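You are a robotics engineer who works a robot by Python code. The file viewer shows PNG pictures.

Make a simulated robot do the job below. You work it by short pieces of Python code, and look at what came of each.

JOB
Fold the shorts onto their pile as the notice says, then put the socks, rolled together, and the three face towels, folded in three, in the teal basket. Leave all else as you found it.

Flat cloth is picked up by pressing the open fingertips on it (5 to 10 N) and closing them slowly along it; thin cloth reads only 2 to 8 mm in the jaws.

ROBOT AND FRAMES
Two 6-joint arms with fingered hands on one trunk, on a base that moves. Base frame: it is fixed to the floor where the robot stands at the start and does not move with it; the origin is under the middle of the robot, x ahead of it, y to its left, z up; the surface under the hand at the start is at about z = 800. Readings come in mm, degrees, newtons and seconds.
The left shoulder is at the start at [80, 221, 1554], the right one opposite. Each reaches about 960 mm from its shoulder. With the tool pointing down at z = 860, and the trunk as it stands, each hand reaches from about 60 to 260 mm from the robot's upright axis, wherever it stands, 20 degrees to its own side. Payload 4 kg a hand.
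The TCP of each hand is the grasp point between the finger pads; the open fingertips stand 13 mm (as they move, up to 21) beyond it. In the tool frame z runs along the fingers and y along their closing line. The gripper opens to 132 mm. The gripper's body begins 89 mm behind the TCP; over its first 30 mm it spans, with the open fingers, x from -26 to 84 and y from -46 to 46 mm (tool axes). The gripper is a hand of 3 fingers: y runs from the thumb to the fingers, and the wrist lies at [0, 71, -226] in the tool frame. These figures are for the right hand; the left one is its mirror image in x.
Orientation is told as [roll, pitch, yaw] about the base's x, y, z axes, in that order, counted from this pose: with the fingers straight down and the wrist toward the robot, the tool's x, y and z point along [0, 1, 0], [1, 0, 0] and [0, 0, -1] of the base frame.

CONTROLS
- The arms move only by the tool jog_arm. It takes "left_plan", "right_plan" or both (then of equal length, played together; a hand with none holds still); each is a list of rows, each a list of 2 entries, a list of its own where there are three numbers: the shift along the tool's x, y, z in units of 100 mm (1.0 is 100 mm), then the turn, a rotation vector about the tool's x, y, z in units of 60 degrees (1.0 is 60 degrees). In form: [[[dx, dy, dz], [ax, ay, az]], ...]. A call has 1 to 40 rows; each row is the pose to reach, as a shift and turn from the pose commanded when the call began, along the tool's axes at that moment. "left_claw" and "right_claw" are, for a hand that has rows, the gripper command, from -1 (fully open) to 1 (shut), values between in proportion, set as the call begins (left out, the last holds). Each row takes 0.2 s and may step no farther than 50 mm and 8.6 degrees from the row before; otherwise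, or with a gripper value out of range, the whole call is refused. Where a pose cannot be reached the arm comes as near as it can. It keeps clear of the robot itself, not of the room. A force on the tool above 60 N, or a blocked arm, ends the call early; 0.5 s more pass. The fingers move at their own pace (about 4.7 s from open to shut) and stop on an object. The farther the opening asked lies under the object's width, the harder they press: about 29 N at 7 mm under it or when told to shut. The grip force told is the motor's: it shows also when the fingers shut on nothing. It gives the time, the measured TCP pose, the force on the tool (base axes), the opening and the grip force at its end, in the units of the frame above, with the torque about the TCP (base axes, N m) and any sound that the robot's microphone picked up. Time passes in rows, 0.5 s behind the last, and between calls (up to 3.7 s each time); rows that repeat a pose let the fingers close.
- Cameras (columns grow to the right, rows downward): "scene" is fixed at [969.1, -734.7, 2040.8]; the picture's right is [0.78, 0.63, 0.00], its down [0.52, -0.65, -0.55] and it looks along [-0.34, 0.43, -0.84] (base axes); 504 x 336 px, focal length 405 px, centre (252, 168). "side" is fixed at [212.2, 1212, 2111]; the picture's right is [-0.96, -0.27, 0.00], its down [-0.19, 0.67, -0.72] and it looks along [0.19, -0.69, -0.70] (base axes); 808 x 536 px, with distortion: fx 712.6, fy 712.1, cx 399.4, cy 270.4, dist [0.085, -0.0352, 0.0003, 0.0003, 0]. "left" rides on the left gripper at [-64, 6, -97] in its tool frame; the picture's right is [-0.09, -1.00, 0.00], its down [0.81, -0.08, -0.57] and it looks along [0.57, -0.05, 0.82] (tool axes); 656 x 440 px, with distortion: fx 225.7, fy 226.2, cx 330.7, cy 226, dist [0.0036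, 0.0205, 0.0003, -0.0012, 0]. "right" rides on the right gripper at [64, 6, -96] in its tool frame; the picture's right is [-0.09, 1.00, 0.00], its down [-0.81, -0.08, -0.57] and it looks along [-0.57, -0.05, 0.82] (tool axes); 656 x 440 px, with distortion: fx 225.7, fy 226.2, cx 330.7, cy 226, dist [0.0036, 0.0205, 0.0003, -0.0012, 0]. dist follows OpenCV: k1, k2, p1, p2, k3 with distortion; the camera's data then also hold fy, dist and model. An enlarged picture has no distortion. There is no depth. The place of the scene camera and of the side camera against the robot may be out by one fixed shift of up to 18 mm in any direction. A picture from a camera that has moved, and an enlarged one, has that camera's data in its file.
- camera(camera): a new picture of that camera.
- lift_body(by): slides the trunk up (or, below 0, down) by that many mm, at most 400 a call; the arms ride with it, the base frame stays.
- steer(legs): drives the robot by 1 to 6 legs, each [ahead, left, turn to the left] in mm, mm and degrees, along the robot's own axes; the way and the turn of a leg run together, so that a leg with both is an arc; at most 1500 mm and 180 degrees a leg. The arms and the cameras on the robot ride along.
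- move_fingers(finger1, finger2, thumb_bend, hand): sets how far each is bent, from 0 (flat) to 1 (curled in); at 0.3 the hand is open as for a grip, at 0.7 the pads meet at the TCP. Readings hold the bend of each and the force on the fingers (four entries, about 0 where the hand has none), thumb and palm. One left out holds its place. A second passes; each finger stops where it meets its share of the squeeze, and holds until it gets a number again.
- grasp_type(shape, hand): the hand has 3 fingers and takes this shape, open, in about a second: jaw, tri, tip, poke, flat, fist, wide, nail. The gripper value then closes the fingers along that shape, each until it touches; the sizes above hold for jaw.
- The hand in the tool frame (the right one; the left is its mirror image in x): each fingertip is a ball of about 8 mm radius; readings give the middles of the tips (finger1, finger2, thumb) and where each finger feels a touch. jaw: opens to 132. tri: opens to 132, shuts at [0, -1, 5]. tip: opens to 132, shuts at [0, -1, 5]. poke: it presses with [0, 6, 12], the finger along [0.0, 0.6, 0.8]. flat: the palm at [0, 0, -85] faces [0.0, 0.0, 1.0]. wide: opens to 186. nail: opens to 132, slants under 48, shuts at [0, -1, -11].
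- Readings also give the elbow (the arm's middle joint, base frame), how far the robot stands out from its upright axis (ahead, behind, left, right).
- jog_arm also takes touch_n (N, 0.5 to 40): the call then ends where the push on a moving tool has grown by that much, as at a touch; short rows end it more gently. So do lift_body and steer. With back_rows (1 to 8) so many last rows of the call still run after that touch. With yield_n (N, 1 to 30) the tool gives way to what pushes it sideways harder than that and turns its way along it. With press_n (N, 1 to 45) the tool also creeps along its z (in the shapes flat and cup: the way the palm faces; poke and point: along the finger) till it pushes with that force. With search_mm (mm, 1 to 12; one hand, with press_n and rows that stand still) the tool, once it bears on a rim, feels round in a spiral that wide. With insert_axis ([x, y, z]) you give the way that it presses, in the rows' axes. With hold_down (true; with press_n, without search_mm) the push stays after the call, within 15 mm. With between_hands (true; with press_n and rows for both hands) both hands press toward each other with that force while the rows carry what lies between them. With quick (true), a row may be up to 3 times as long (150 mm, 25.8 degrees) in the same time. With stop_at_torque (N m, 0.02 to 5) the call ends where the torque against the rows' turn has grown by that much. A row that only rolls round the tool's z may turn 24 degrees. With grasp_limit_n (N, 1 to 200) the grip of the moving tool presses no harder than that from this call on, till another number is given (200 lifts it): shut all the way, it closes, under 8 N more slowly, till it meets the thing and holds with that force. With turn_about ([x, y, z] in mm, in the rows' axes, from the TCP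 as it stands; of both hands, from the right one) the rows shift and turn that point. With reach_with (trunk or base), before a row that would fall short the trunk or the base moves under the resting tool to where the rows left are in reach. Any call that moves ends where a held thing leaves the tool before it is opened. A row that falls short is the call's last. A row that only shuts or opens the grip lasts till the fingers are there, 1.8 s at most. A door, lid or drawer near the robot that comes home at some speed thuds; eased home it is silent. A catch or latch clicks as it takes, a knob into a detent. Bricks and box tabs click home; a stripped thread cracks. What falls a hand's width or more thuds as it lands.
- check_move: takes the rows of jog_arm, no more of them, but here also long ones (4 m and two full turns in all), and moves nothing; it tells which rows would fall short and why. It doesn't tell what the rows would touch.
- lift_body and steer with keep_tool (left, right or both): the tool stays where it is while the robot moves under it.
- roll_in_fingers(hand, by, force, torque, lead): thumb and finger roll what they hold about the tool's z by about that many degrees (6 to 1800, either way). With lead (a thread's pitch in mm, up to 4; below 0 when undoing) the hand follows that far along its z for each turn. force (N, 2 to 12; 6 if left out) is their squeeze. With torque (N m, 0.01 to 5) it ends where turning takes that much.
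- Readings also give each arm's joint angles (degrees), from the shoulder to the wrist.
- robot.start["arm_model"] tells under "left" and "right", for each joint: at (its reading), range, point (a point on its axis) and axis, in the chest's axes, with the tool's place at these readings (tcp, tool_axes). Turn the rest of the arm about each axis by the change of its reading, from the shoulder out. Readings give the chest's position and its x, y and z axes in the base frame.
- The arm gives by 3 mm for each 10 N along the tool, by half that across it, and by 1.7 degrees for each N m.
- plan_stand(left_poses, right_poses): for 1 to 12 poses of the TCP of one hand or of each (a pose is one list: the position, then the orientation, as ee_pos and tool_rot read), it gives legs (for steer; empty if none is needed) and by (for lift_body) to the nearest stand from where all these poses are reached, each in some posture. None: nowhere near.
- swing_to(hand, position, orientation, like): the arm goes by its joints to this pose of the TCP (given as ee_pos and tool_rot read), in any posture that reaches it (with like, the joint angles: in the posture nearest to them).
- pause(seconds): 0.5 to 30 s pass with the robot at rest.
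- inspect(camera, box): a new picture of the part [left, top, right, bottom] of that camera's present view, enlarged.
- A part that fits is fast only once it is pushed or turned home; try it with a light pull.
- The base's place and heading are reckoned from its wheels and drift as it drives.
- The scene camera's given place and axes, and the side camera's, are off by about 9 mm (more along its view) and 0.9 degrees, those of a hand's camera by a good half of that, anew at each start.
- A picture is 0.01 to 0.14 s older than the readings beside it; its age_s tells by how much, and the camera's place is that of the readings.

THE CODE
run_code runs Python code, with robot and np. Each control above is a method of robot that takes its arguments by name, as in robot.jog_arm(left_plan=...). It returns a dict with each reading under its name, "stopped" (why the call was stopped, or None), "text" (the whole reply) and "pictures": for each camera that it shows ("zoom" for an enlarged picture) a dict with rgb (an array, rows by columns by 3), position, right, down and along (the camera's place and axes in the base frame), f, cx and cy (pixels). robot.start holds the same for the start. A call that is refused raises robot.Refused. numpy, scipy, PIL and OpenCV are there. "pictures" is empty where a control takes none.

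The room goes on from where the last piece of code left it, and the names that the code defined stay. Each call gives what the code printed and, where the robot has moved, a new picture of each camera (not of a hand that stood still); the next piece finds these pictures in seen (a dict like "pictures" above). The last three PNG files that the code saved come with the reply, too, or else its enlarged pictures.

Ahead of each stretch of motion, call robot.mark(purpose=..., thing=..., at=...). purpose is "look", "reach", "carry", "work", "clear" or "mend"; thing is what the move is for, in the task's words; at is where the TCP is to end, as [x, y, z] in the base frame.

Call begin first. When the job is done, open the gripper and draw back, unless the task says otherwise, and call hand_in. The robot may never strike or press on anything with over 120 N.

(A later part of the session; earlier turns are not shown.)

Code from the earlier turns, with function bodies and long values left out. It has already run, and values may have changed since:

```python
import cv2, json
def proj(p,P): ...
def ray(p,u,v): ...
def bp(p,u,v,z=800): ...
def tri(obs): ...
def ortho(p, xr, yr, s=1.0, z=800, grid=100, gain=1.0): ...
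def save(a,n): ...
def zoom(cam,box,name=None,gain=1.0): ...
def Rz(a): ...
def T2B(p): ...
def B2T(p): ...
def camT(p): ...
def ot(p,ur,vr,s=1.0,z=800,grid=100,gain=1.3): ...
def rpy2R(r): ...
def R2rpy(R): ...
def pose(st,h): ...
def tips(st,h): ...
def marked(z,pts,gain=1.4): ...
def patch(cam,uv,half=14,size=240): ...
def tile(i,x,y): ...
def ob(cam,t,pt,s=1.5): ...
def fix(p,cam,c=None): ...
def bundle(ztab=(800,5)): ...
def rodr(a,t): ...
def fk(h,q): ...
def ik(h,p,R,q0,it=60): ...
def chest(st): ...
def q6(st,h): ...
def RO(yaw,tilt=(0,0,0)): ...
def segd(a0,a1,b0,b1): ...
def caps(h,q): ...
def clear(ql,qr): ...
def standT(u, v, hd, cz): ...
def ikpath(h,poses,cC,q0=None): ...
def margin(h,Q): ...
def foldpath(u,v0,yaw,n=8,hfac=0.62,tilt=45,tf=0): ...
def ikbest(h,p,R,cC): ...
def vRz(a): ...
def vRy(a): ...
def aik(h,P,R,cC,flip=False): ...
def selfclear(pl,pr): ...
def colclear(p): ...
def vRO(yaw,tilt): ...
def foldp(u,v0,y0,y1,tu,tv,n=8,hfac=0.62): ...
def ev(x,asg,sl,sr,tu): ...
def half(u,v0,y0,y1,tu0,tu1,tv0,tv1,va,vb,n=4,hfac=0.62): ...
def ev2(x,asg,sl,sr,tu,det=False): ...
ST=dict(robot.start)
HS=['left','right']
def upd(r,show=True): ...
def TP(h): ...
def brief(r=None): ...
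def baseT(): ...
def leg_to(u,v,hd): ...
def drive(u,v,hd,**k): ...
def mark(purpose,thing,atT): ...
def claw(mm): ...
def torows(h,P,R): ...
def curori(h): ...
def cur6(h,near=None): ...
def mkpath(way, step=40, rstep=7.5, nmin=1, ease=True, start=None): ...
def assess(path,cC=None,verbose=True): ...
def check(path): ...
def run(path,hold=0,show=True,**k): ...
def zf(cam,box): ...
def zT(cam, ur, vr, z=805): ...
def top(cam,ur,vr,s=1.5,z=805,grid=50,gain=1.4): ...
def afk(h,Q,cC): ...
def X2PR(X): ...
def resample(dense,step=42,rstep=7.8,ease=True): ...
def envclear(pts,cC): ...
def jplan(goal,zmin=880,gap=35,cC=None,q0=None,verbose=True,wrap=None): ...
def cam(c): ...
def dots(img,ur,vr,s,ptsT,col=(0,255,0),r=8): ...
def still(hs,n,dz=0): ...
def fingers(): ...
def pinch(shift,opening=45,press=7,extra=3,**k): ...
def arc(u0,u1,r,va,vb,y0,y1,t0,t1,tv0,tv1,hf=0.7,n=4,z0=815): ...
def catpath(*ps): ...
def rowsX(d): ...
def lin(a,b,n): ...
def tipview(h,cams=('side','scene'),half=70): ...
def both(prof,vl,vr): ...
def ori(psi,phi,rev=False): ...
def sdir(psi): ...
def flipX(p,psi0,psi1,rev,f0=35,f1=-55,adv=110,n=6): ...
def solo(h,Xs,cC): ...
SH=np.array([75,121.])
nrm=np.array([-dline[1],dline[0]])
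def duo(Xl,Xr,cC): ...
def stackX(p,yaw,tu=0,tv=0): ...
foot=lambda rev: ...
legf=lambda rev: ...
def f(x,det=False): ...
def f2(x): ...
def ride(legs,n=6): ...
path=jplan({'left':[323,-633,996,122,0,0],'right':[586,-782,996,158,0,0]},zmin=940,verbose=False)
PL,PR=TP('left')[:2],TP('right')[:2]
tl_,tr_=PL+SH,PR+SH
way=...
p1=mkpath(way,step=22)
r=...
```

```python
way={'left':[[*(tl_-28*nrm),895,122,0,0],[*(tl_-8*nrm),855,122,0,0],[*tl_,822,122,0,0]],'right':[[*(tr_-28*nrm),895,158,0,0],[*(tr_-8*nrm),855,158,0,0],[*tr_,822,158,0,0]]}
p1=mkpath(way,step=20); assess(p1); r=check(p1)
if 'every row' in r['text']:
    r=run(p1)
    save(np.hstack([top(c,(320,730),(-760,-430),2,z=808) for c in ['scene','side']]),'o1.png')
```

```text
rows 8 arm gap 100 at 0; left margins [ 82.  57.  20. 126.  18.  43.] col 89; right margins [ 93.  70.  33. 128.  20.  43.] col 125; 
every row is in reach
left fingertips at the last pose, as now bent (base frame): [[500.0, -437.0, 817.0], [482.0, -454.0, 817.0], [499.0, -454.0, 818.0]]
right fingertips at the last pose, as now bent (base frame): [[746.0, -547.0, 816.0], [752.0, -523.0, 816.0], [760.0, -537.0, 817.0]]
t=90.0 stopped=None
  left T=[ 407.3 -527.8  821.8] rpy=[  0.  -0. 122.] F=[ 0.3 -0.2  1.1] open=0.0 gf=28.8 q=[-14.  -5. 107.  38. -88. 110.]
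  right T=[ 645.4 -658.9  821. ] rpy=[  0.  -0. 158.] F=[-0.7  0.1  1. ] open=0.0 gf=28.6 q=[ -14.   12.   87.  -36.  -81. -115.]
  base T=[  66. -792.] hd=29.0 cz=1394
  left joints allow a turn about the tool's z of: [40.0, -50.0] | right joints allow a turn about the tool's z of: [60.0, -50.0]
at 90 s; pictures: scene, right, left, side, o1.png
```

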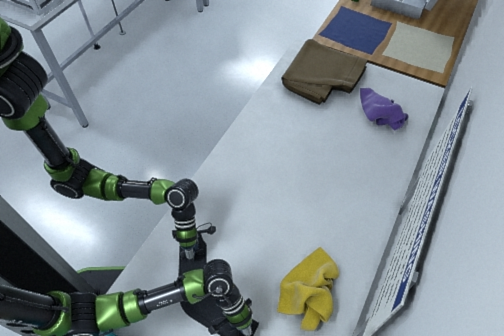

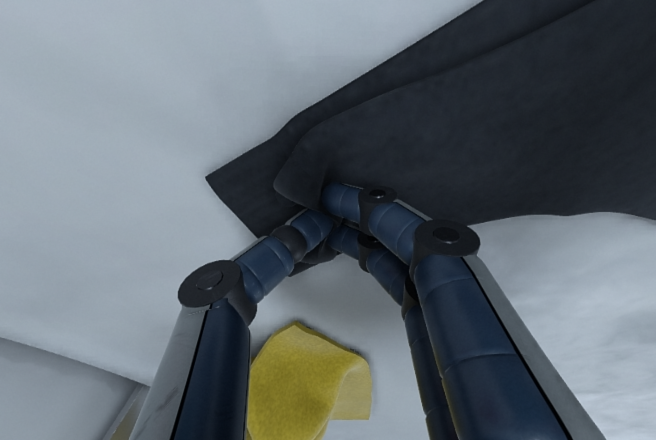

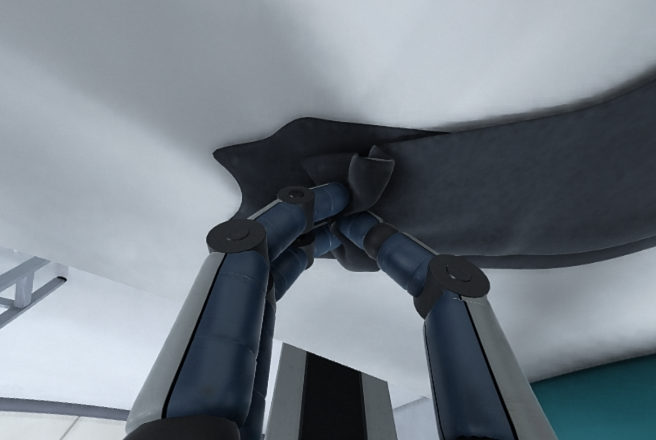

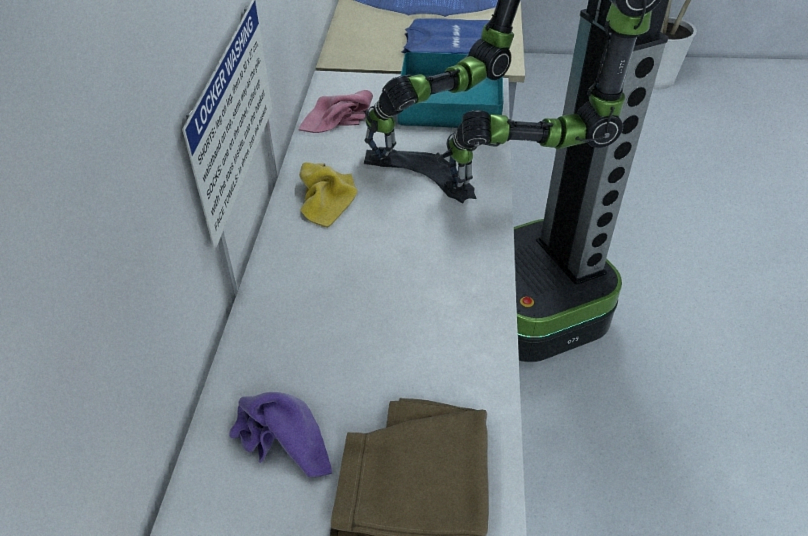

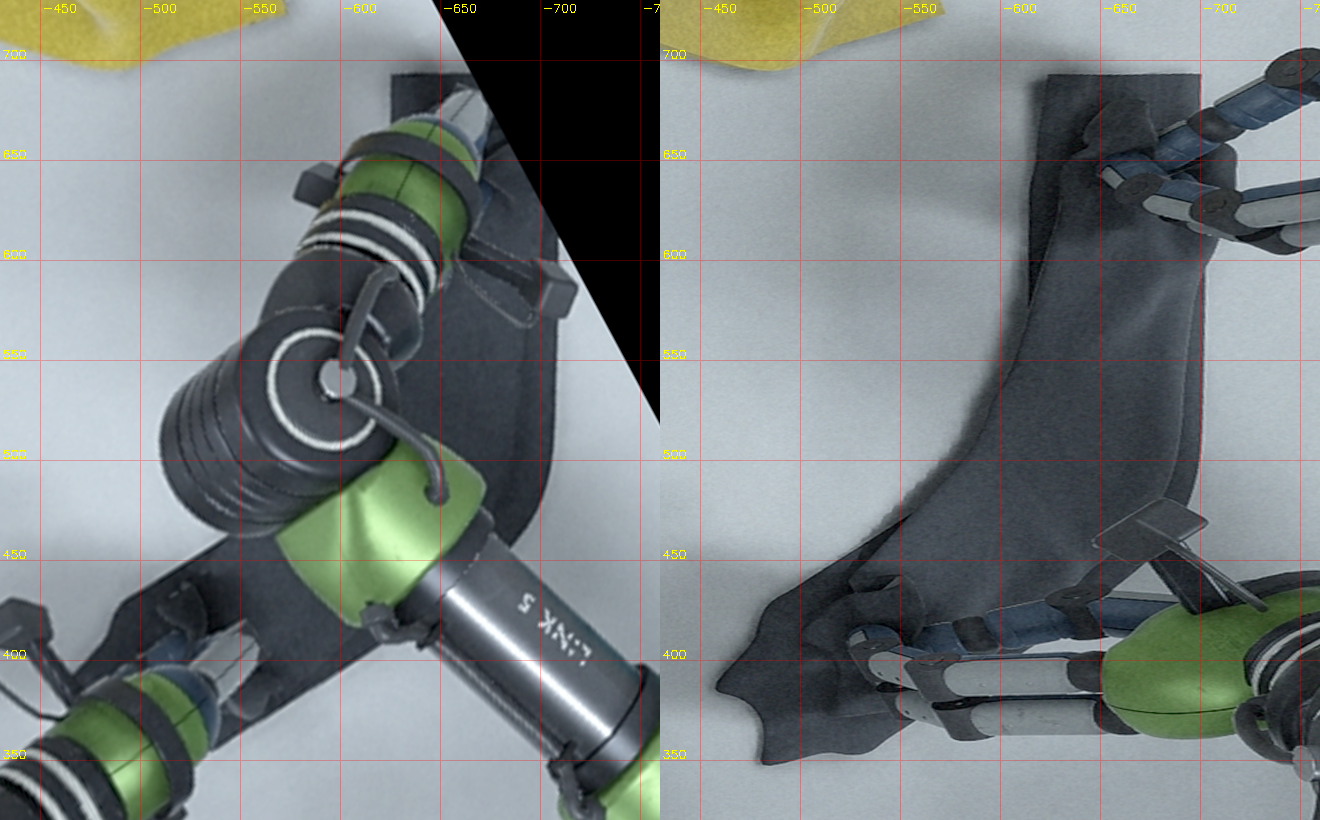

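```python
l0=cur6('left',122); r0=cur6('right',158)
l1=np.array([*(l0[:2]-17*sdir(-58)),819.5,122,0,0]); r1=np.array([*(r0[:2]-17*sdir(170)),819,158,0,0])
L_=np.vstack([lin(l0,l1,7),[l1],lin(l1,[l1[0]-8,l1[1]+13,862,122,0,0],3)])
R_=np.vstack([lin(r0,r1,7),[r1],lin(r1,[r1[0]-10,r1[1]-70,900,158,0,0],3)])
R_[8]=[r1[0],r1[1]-6,840,158,0,0]
p1=rowsX({'left':L_,'right':R_}); assess(p1)
mark('clear','socks',L_[-1][:3]); r=run(p1,left_claw=claw(40),right_claw=claw(40))
save(np.hstack([top(c,(320,730),(-760,-430),2,z=808) for c in ['scene','side']]),'o1.png')
```

```text
rows 11 arm gap 119 at 0; left margins [ 94.  61.  34. 125.  19.  62.] col 98; right margins [ 93.  74.  42. 128.  27.  43.] col 140; 
Traceback (most recent call last):
  File "code51", line 8, in <module>
    mark('clear','socks',L_[-1][:3]); r=run(p1,left_claw=claw(40),right_claw=claw(40))
                                        ~~~^^^^^^^^^^^^^^^^^^^^^^^^^^^^^^^^^^^^^^^^^^^
  File "code18", line 86, in run
    r=upd(robot.jog_arm(**a,**k),show and j==m-1)
          ~~~~~~~~~~~~~^^^^^^^^^
Refused: row 10 steps farther than a row can; nothing moved
at 90 s; pictures: scene, side
```

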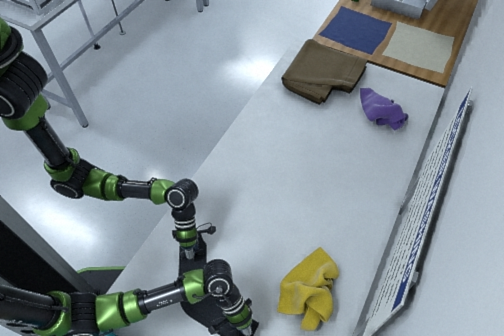

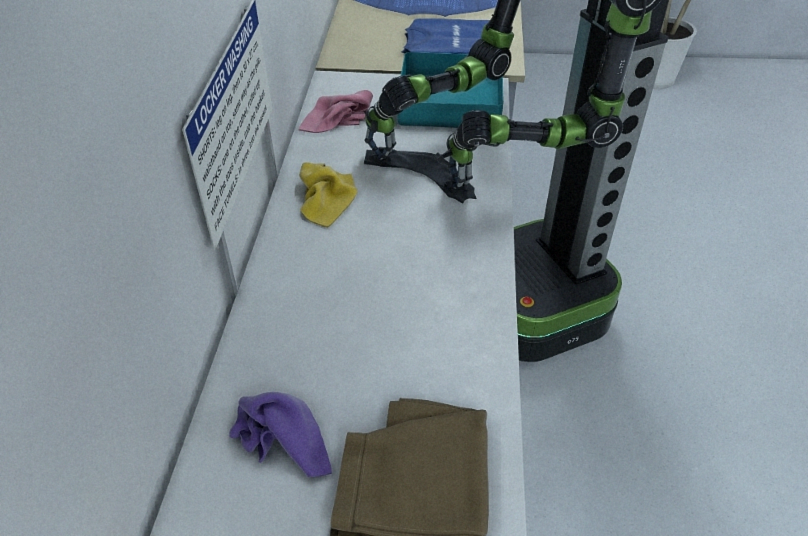

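```python
pa=rowsX({'left':np.vstack([lin(l0,l1,7),[l1]]),'right':np.vstack([lin(r0,r1,7),[r1]])})
pb=mkpath({'left':[[l1[0]-3,l1[1]+5,845,122,0,0],[l1[0]-8,l1[1]+13,862,122,0,0],[l1[0]-10,l1[1]+16,866,122,0,0]],'right':[[r1[0],r1[1]-8,860,158,0,0],[r1[0]-10,-800,945,150,0,0],[640,-950,965,140,0,0]]},step=40,start={'left':l1,'right':r1})
p1=catpath(pa,pb); assess(p1); r=check(p1)
if 'every row' in r['text']:
    mark('clear','socks',[l1[0]-10,l1[1]+16,866]); r=run(p1,left_claw=claw(40),right_claw=claw(40))
    save(np.hstack([top(c,(320,730),(-760,-430),2,z=808) for c in ['scene','side']]),'o1.png')
```

```text
rows 18 arm gap 119 at 0; left margins [ 94.  61.  34. 124.  18.  62.] col 98; right margins [ 85.  67.  22. 128.  19.  29.] col 124; 
every row is in reach
left fingertips at the last pose, as now bent (base frame): [[475.0, -410.0, 861.0], [458.0, -427.0, 861.0], [475.0, -427.0, 862.0]]
right fingertips at the last pose, as now bent (base frame): [[788.0, -832.0, 960.0], [801.0, -812.0, 960.0], [805.0, -828.0, 961.0]]
t=94.5 stopped=None
  left T=[ 388.6 -498.1  865.2] rpy=[  0.   0. 122.] F=[ 0.   0.2 -0.7] open=40.0 gf=0.1 q=[ -8.  -5. 114.  40. -98. 110.]
  right T=[ 640.4 -950.7  964.8] rpy=[ -0.   0. 140.] F=[-0.7  0.1  0.4] open=41.9 gf=0.1 q=[  22.    1.  126.  -28.  -95. -144.]
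  base T=[  66. -792.] hd=29.0 cz=1394
  left joints allow a turn about the tool's z of: [20.0, -60.0] | right joints allow a turn about the tool's z of: [30.0, -30.0]
at 95 s; pictures: scene, right, left, side, o1.png
```

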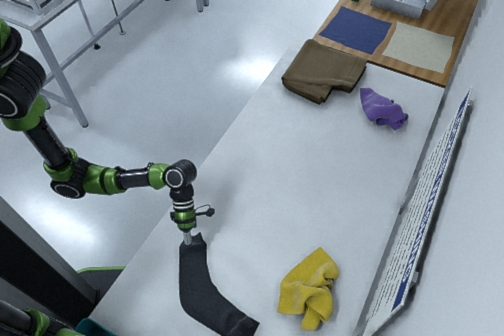

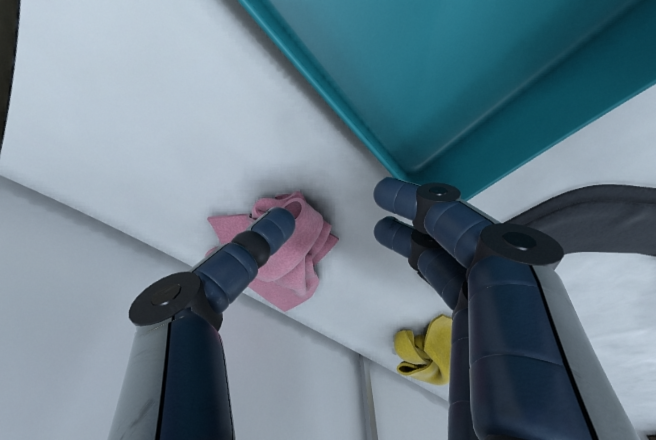

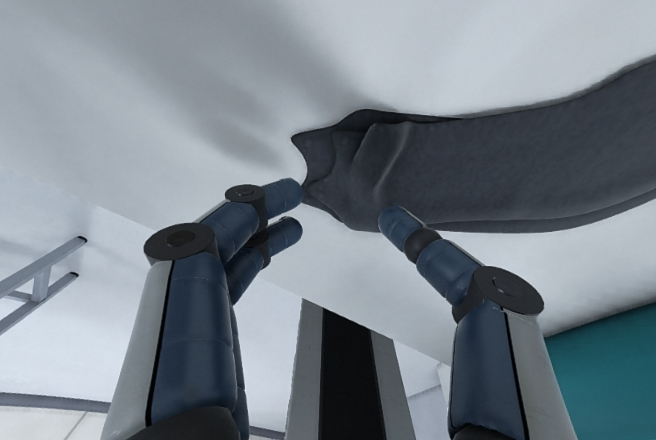

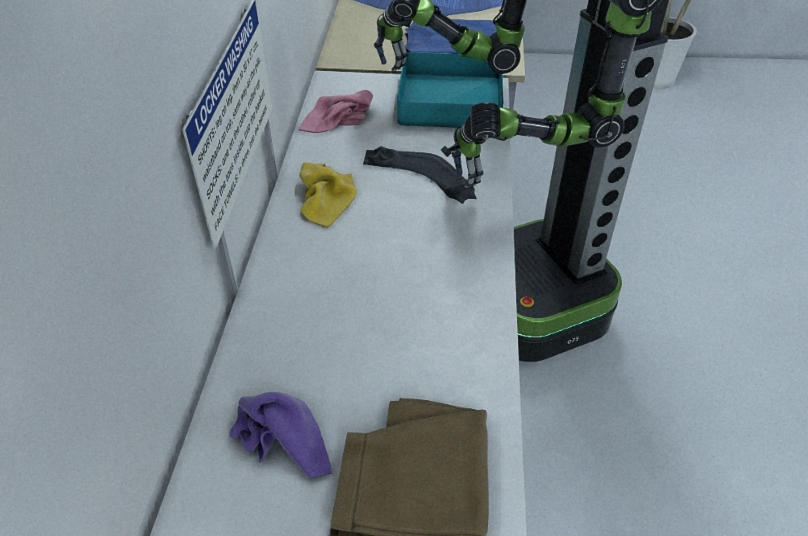

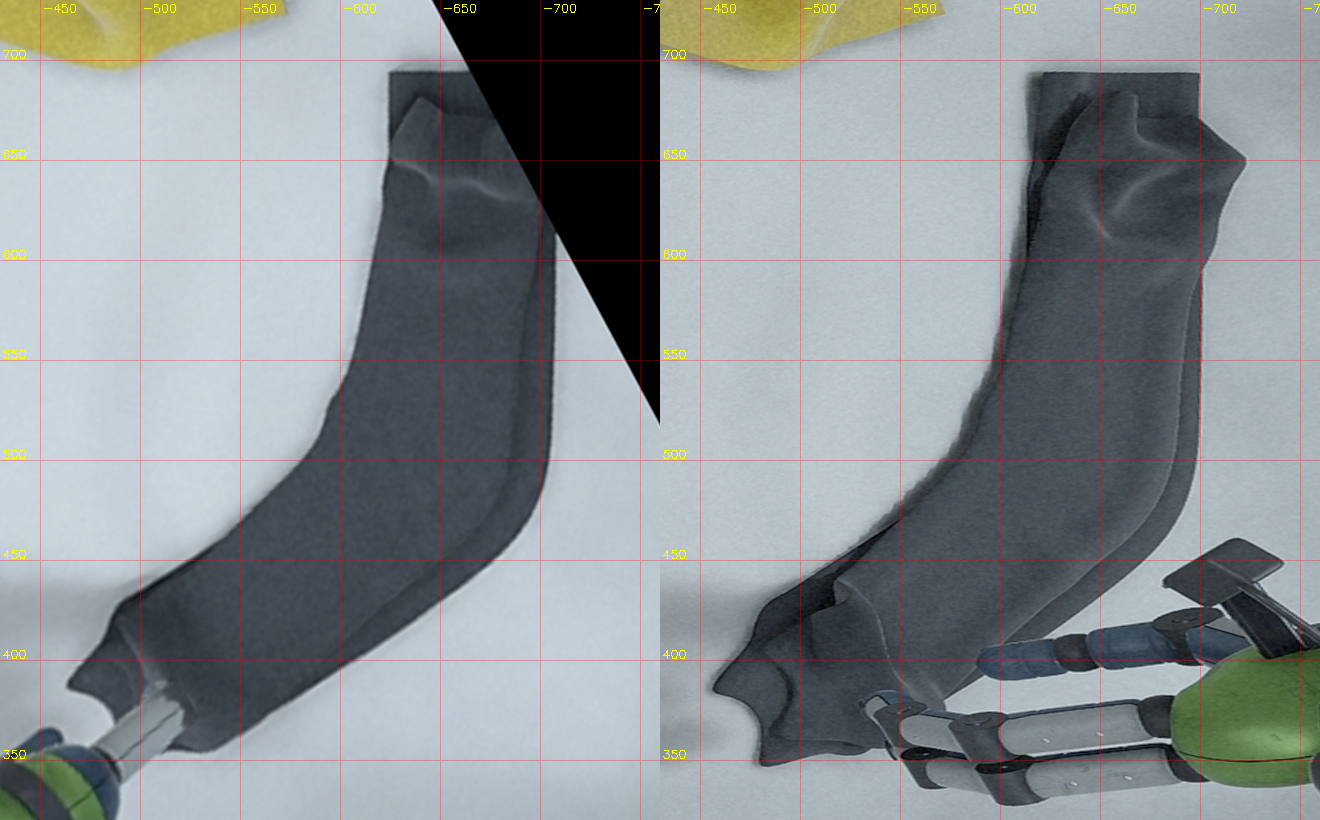

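```python
O=np.array([375,-482.]); sd=sdir(-58)
g=O+32*sd
p1=mkpath({'left':[[*g,832,122,0,0]]},step=18,ease=False)
mark('reach','socks',[*g,817]); r=run(p1,left_claw=claw(46),show=False)
r=upd(robot.jog_arm(**still(['left'],6,10),press_n=7),False); print(TP('left'),ST['left_force'])
r=pinch({'left':tuple(19*sd)},opening=46,extra=2)
def sockview(c=None,half=90,name='z1.png'):
    c=TP('left')[:2] if c is None else c
    ur,vr=(c[0]-half,c[0]+half),(c[1]-half,c[1]+half)
    a=zT('side',ur,vr,[800,860])['rgb']; b=cv2.resize(zT('scene',ur,vr,[800,860])['rgb'],(808,539),interpolation=cv2.INTER_CUBIC)
    save((255*(np.hstack([a,b])/255.)**(1/1.7)).astype(np.uint8),name)
sockview()
```

```text
[ 391.9 -509.   815.8] [-1.1, -0.7, 7.8]
t=99.9 stopped=None
  left T=[ 402.5 -524.8  816.4] rpy=[ -0.  -0. 122.] F=[-0.3 -0.2  5.2] open=0.0 gf=29.0 q=[-13.  -6. 106.  38. -88. 109.]
  right T=[ 640.3 -950.7  964.7] rpy=[ -0.   0. 140.] F=[-1.  -0.   0.1] open=41.9 gf=0.1 q=[  22.    1.  126.  -28.  -95. -144.]
  base T=[  66. -792.] hd=29.0 cz=1394
  left joints allow a turn about the tool's z of: [40.0, -50.0]
left tips [[409.0, -513.0, 811.0], [390.0, -527.0, 812.0], [408.0, -535.0, 812.0]] ff [0.0, 0.0, 0.1, 0.0, 0.0, 0.0]
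right tips [[612.0, -942.0, 960.0], [626.0, -923.0, 960.0], [663.0, -970.0, 961.0]] ff [0.0, 0.0, 0.0, 0.1, 0.0, 0.1]
at 100 s; pictures: scene, left, side, z1.png
```

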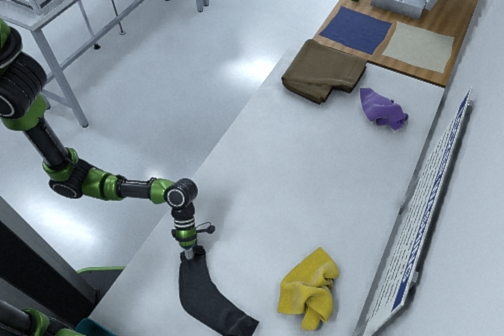

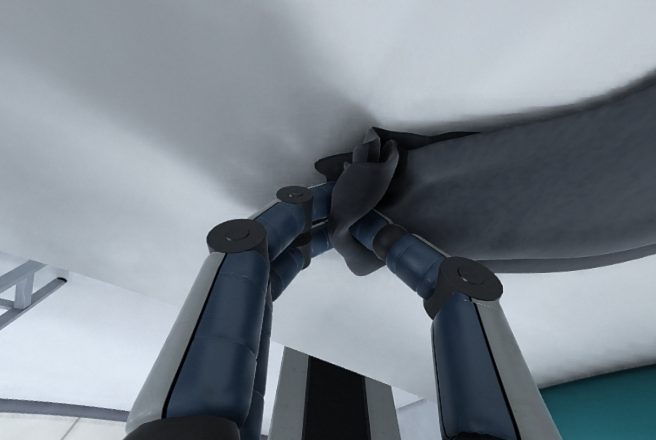

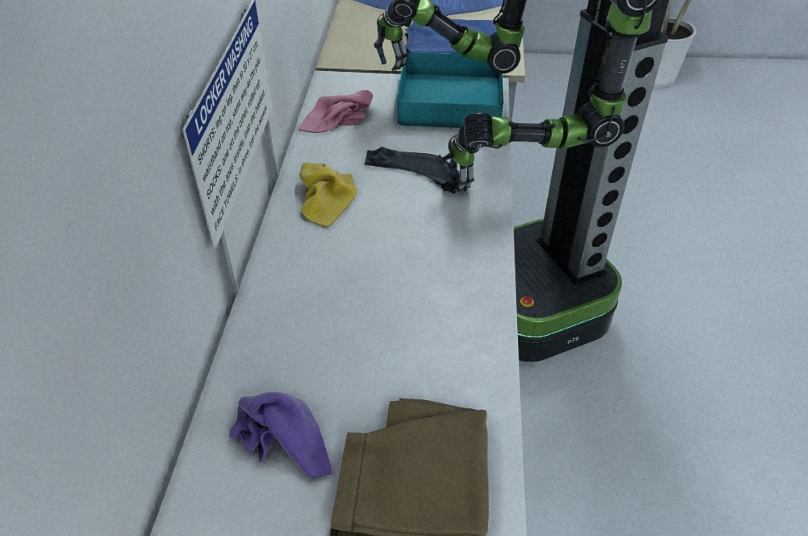

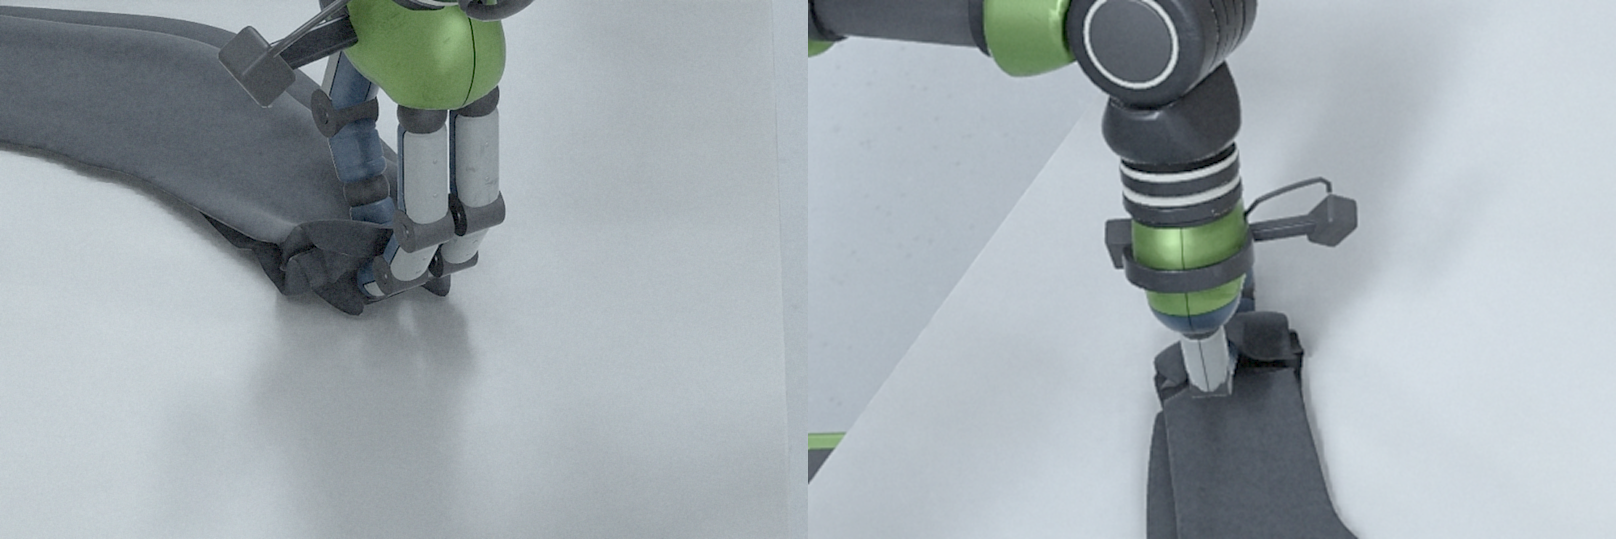

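```python
def WP(p,psi,s,z,phi): return [*(np.array(p)+s*sdir(psi)),z,*ori(psi,phi,True)]
p=TP('left')[:2]
way={'left':[WP(p,-58,5,836,-10),WP(p,-58,24,850,-33),WP(p,-58,46,840,-56)]}
p1=mkpath(way,step=20,rstep=7); assess(p1); r=check(p1)
if 'every row' in r['text']:
    mark('work','socks',way['left'][-1][:3]); r=run(p1); sockview()
```

```text
rows 9 arm gap 139 at 8; left margins [ 63.  62.  40. 131.  11.  37.] col 102; 
every row is in reach
left fingertips at the last pose, as now bent (base frame): [[522.0, -466.0, 839.0], [505.0, -483.0, 839.0], [521.0, -482.0, 827.0]]
t=104.9 stopped=None
  left T=[ 426.8 -564.6  837.7] rpy=[  0. -56. 122.] F=[-1.2 -2.1  1.7] open=0.8 gf=28.8 q=[ -44.   17.   76.  -11. -104.  136.]
  right T=[ 640.8 -951.2  964.4] rpy=[ -0.   0. 140.] F=[-1.   0.6  0.3] open=41.9 gf=0.0 q=[  22.    0.  126.  -28.  -95. -144.]
  base T=[  66. -792.] hd=29.0 cz=1394
  left joints allow a turn about the tool's z of: [20.0, -40.0]
at 105 s; pictures: scene, left, side, z1.png
```

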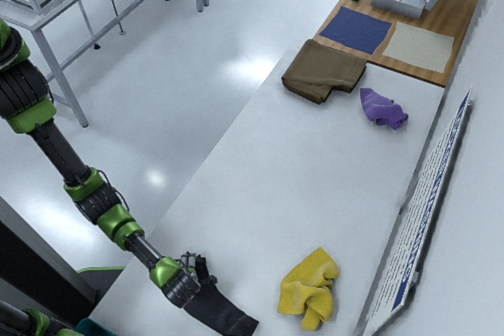

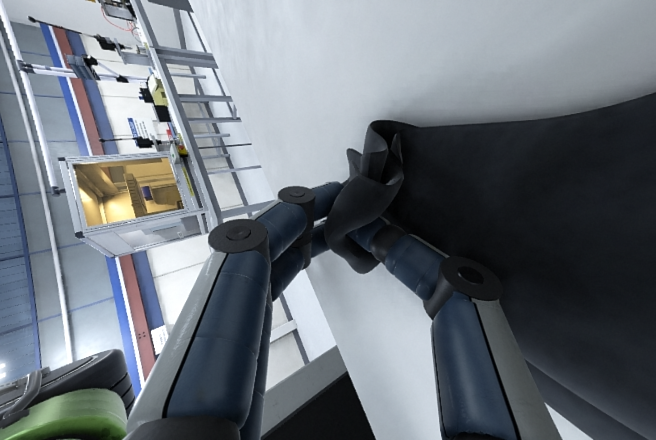

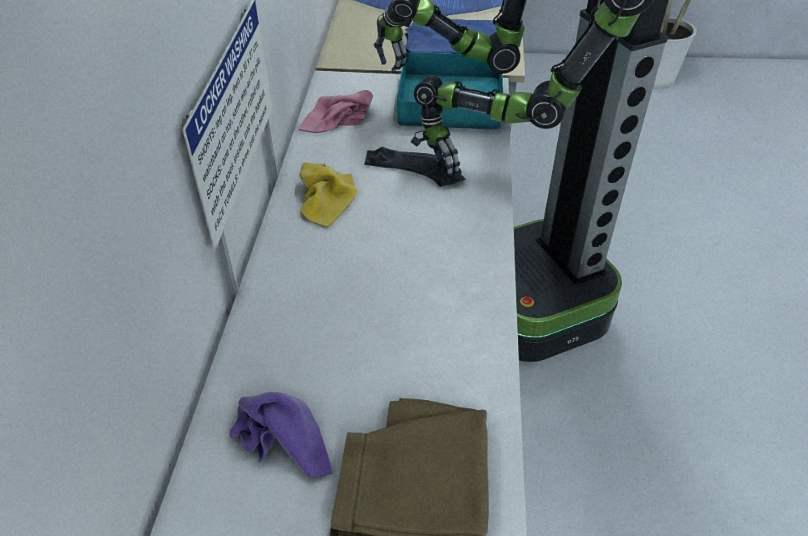

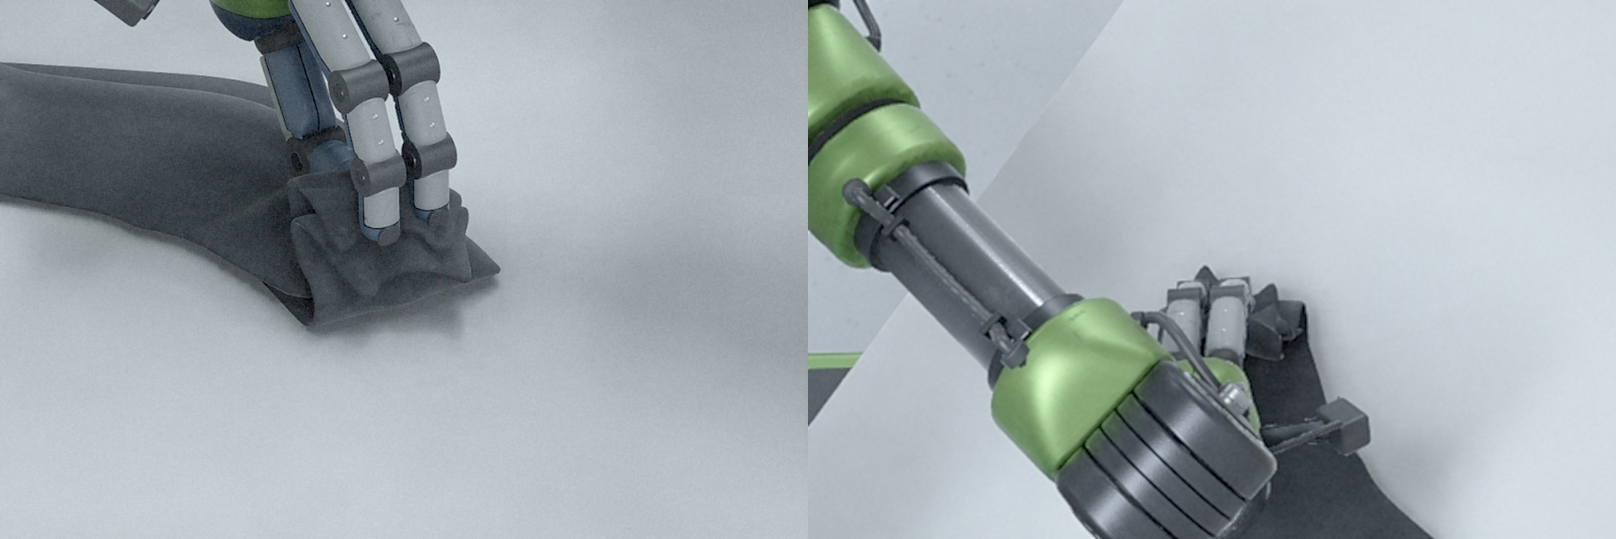

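```python
def release_rows(h,psi,phi,op0,op1,out=34):
    p=TP(h); n=max(2,int(np.ceil((op1-op0)/28/0.2))); d=(op1-op0)/2; a=np.radians(-phi)
    w0=WP(p[:2],psi,0,p[2],phi); w1=WP(p[:2],psi,-d*np.cos(a),p[2]+d*np.sin(a)+3,phi)
    w2=WP(p[:2],psi,-d*np.cos(a)+out,p[2]+d*np.sin(a)+3+0.3*out,phi+3)
    return np.vstack([lin(w0,w1,n),lin(w1,w2,3)])
X=release_rows('left',-58,-56,0,30)
pw=TP('left')[:2]
way={'left':[WP(pw,-58,25,892,-30),WP(pw,-58,-8,890,5),WP(pw,-58,-14,872,25)]}
p1=catpath(rowsX({'left':X}),mkpath(way,step=30,rstep=7.8,start={'left':X[-1]},ease=False)); assess(p1); r=check(p1)
if 'every row' in r['text']:
    mark('work','socks',way['left'][-1][:3]); r=run(p1,left_claw=claw(58)); sockview(pw)
    save(np.hstack([top(c,(340,600),(-720,-460),3,z=815,grid=20,gain=1.8) for c in ['scene','side']]),'o1.png')
```

```text
rows 20 arm gap 115 at 8; left margins [ 62.  59.  33. 100.   8.  35.] col 92; 
every row is in reach
left fingertips at the last pose, as now bent (base frame): [[517.0, -460.0, 865.0], [499.0, -476.0, 866.0], [515.0, -476.0, 874.0]]
t=109.9 stopped=None
  left T=[ 419.1 -551.8  872. ] rpy=[  0.  25. 122.] F=[ 0.   0.6 -0.2] open=58.2 gf=0.1 q=[ -4.  -7. 109.  64. -89. 103.]
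  right T=[ 640.4 -950.5  964.7] rpy=[ -0.   0. 140.] F=[-0.8  0.   0.2] open=41.9 gf=0.0 q=[  22.    1.  126.  -28.  -95. -144.]
  base T=[  66. -792.] hd=29.0 cz=1394
  left joints allow a turn about the tool's z of: [40.0, -60.0]
at 110 s; pictures: scene, left, side, z1.png, o1.png
```

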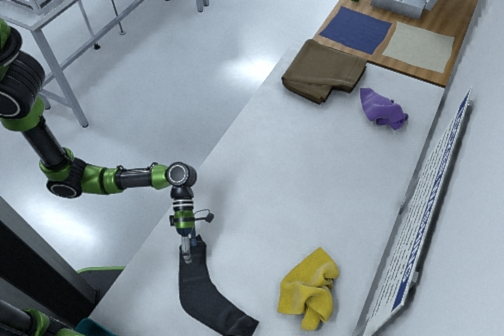

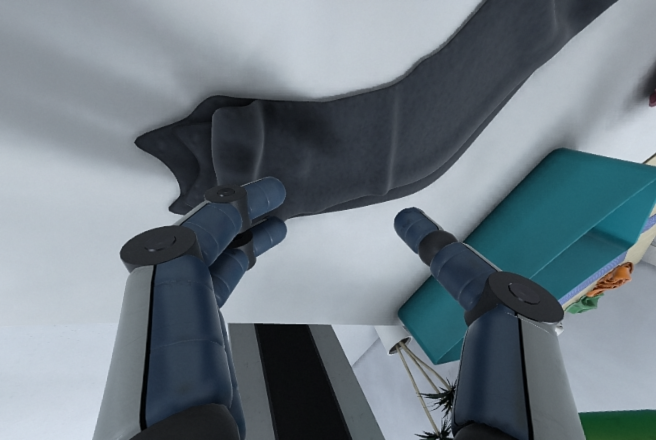

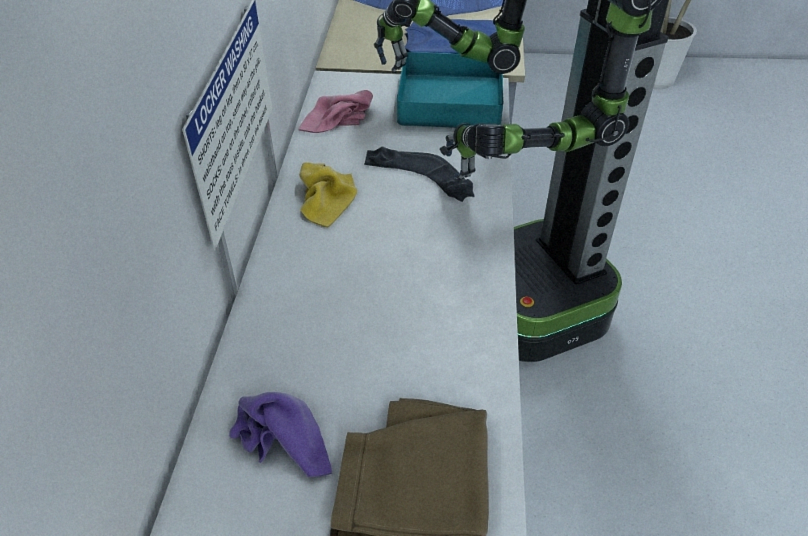

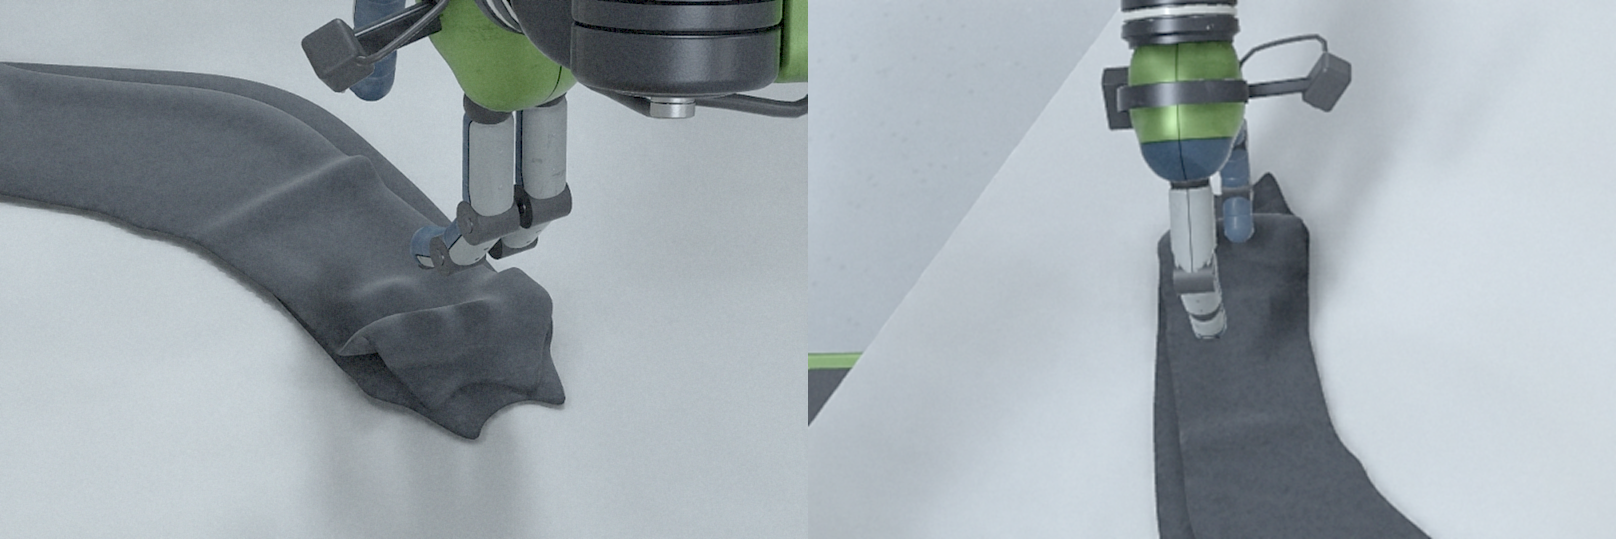

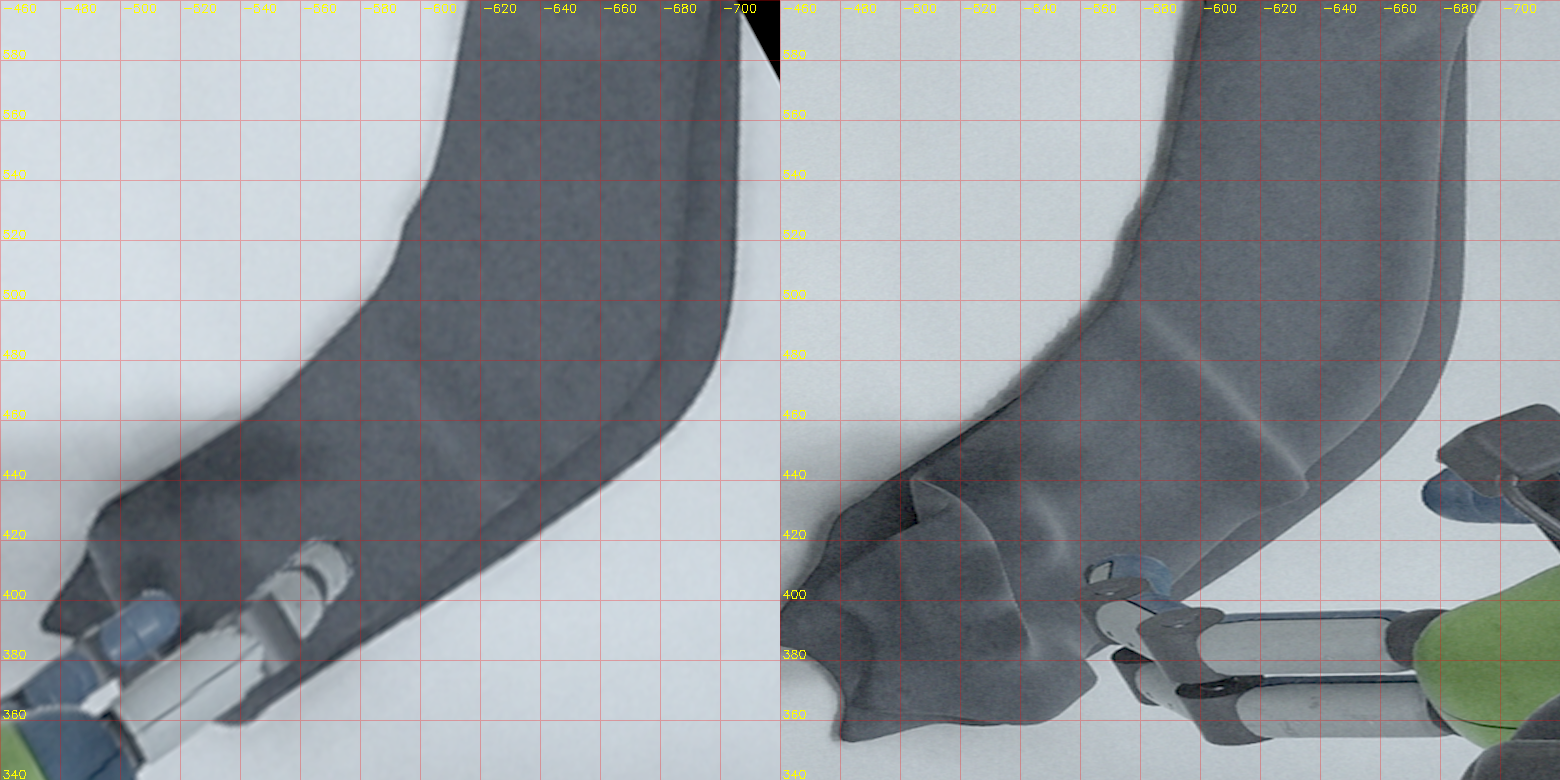

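```python
O=np.array([377,-480.]); g=O+31*sd
p1=mkpath({'left':[[*(g+8*sd),860,*ori(-58,6,True)],[*g,830,122,0,0]]},step=20,ease=False)
mark('mend','socks',[*g,817]); r=run(p1,left_claw=claw(46),show=False)
r=upd(robot.jog_arm(**still(['left'],6,10),press_n=7),False); print(TP('left'),ST['left_force'])
r=pinch({'left':tuple(19*sd)},opening=46,extra=2)
p=TP('left')[:2]
way={'left':[WP(p,-58,12,848,-6),WP(p,-58,48,866,-12),WP(p,-58,82,850,-10),WP(p,-58,94,832,-5)]}
p1=mkpath(way,step=22,rstep=7); assess(p1)
mark('work','socks',way['left'][-1][:3]); r=run(p1); sockview()
```

```text
[ 394.  -506.8  816. ] [-1.1, -0.5, 7.1]
t=116.1 stopped=None
  left T=[ 404.8 -522.7  816. ] rpy=[ -0.   0. 122.] F=[ 0.3 -0.6  5.9] open=1.0 gf=28.9 q=[-12.  -5. 106.  39. -88. 108.]
  right T=[ 640.3 -950.8  964.8] rpy=[ -0.   0. 140.] F=[-0.6 -0.2 -0.7] open=41.9 gf=0.0 q=[  22.    1.  126.  -28.  -95. -144.]
  base T=[  66. -792.] hd=29.0 cz=1394
  left joints allow a turn about the tool's z of: [40.0, -50.0]
left tips [[412.0, -513.0, 811.0], [393.0, -526.0, 810.0], [411.0, -532.0, 813.0]] ff [0.0, 0.1, 0.0, 0.0, 0.0, 0.1]
right tips [[612.0, -942.0, 960.0], [626.0, -923.0, 960.0], [663.0, -970.0, 961.0]] ff [0.0, 0.0, 0.0, 0.0, 0.0, 0.0]
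rows 7 arm gap 239 at 5; left margins [ 78.  62.  38. 128.  21.  46.] col 102; 
t=118.2 stopped=None
  left T=[ 454.1 -602.4  829.3] rpy=[  0.  -6. 122.] F=[-0.6  0.4  0.4] open=0.8 gf=29.5 q=[-29.   2. 101.  29. -84. 124.]
  right T=[ 640.4 -950.7  964.6] rpy=[ -0.   0. 140.] F=[-0.4 -0.  -0.5] open=41.9 gf=0.0 q=[  22.    0.  126.  -28.  -95. -144.]
  base T=[  66. -792.] hd=29.0 cz=1394
  left joints allow a turn about the tool's z of: [50.0, -40.0]
at 119 s; pictures: scene, left, side, z1.png
```

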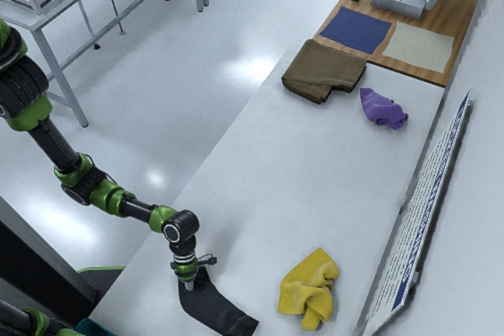

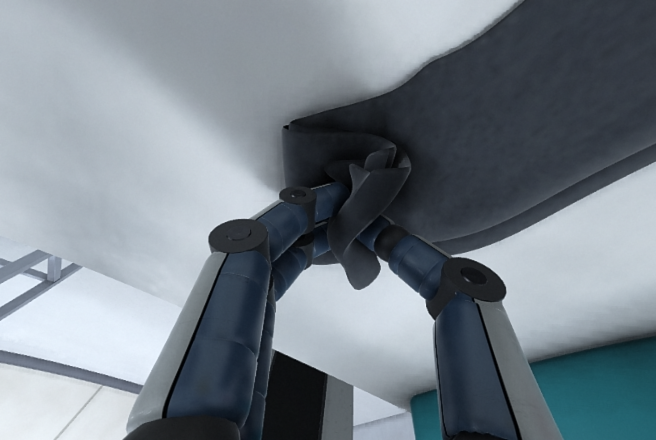

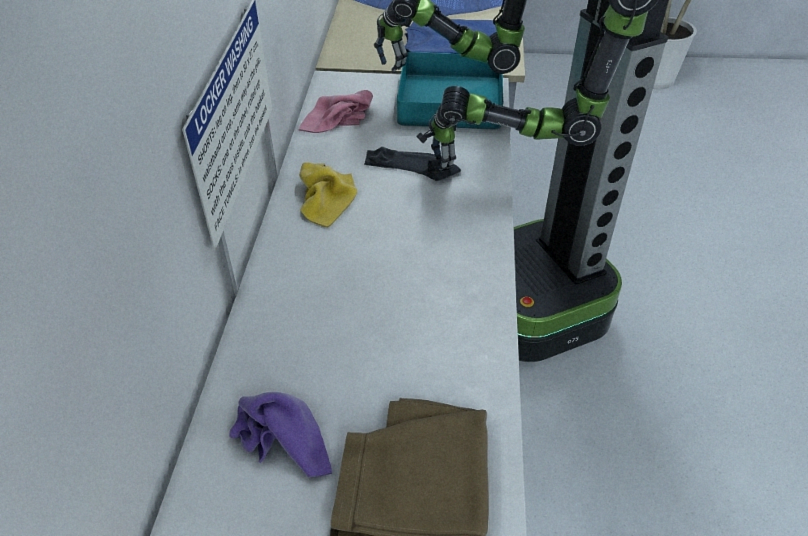

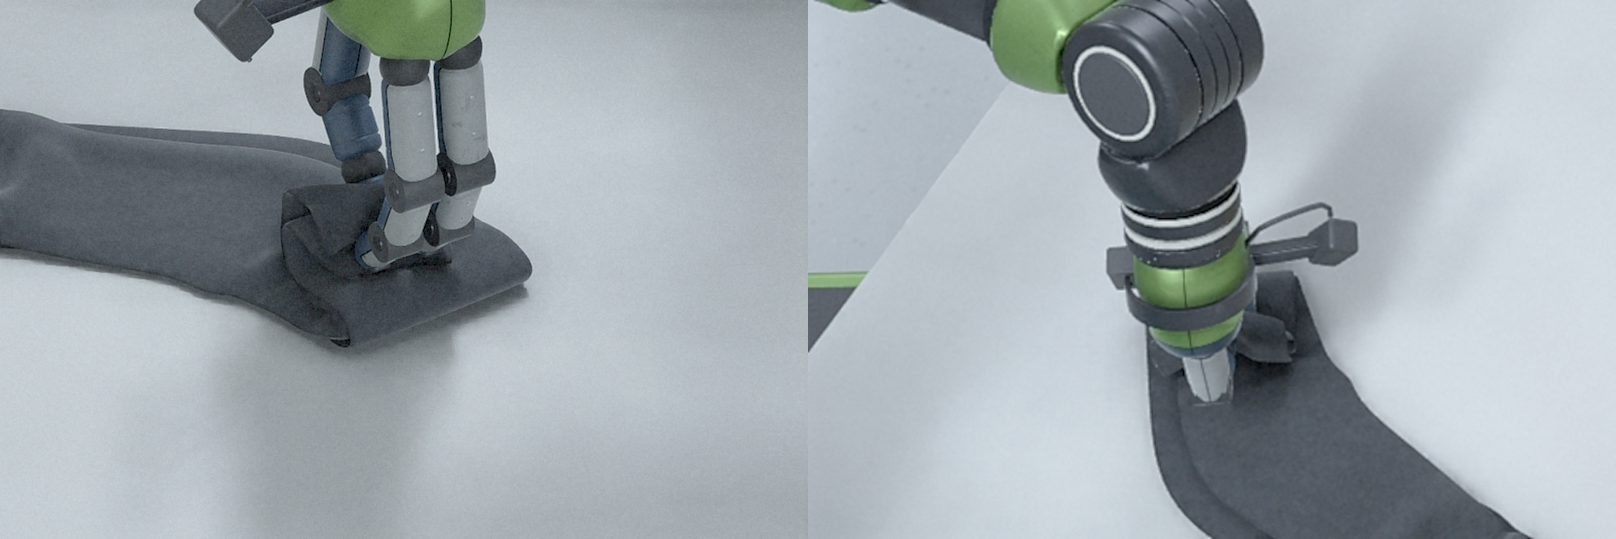

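```python
p=TP('left')[:2]
X=np.vstack([lin(WP(p,-58,0,829.3,-5),WP(p,-58,30,831,3),6),lin(WP(p,-58,30,831,3),WP(p,-58,92,829,5),6),[WP(p,-58,96,842,5),WP(p,-58,80,868,6),WP(p,-58,50,882,8),WP(p,-58,20,884,10)]])
p1=rowsX({'left':X}); assess(p1); r=check(p1)
if 'every row' in r['text']:
    mark('work','socks',X[-1][:3]); r=run(p1,left_claw=claw(44)); sockview(p)
    save(np.hstack([top(c,(360,620),(-720,-460),3,z=815,grid=20,gain=1.8) for c in ['scene','side']]),'o1.png')
```

```text
rows 16 arm gap 189 at 13; left margins [ 72.  67.  39. 120.  32.  45.] col 110; 
every row is in reach
left fingertips at the last pose, as now bent (base frame): [[572.0, -518.0, 878.0], [554.0, -534.0, 877.0], [573.0, -537.0, 883.0]]
t=123.4 stopped=None
  left T=[ 463.4 -619.3  883.9] rpy=[ -0.  11. 122.] F=[0.2 0.5 0. ] open=44.7 gf=0.1 q=[-24.  -0. 109.  44. -83. 121.]
  right T=[ 640.5 -950.8  964.5] rpy=[ -0.   0. 140.] F=[-0.3 -0.1  0.2] open=41.9 gf=0.3 q=[  22.    1.  126.  -28.  -95. -144.]
  base T=[  66. -792.] hd=29.0 cz=1394
  left joints allow a turn about the tool's z of: [50.0, -40.0]
at 123 s; pictures: scene, left, side, z1.png, o1.png
```

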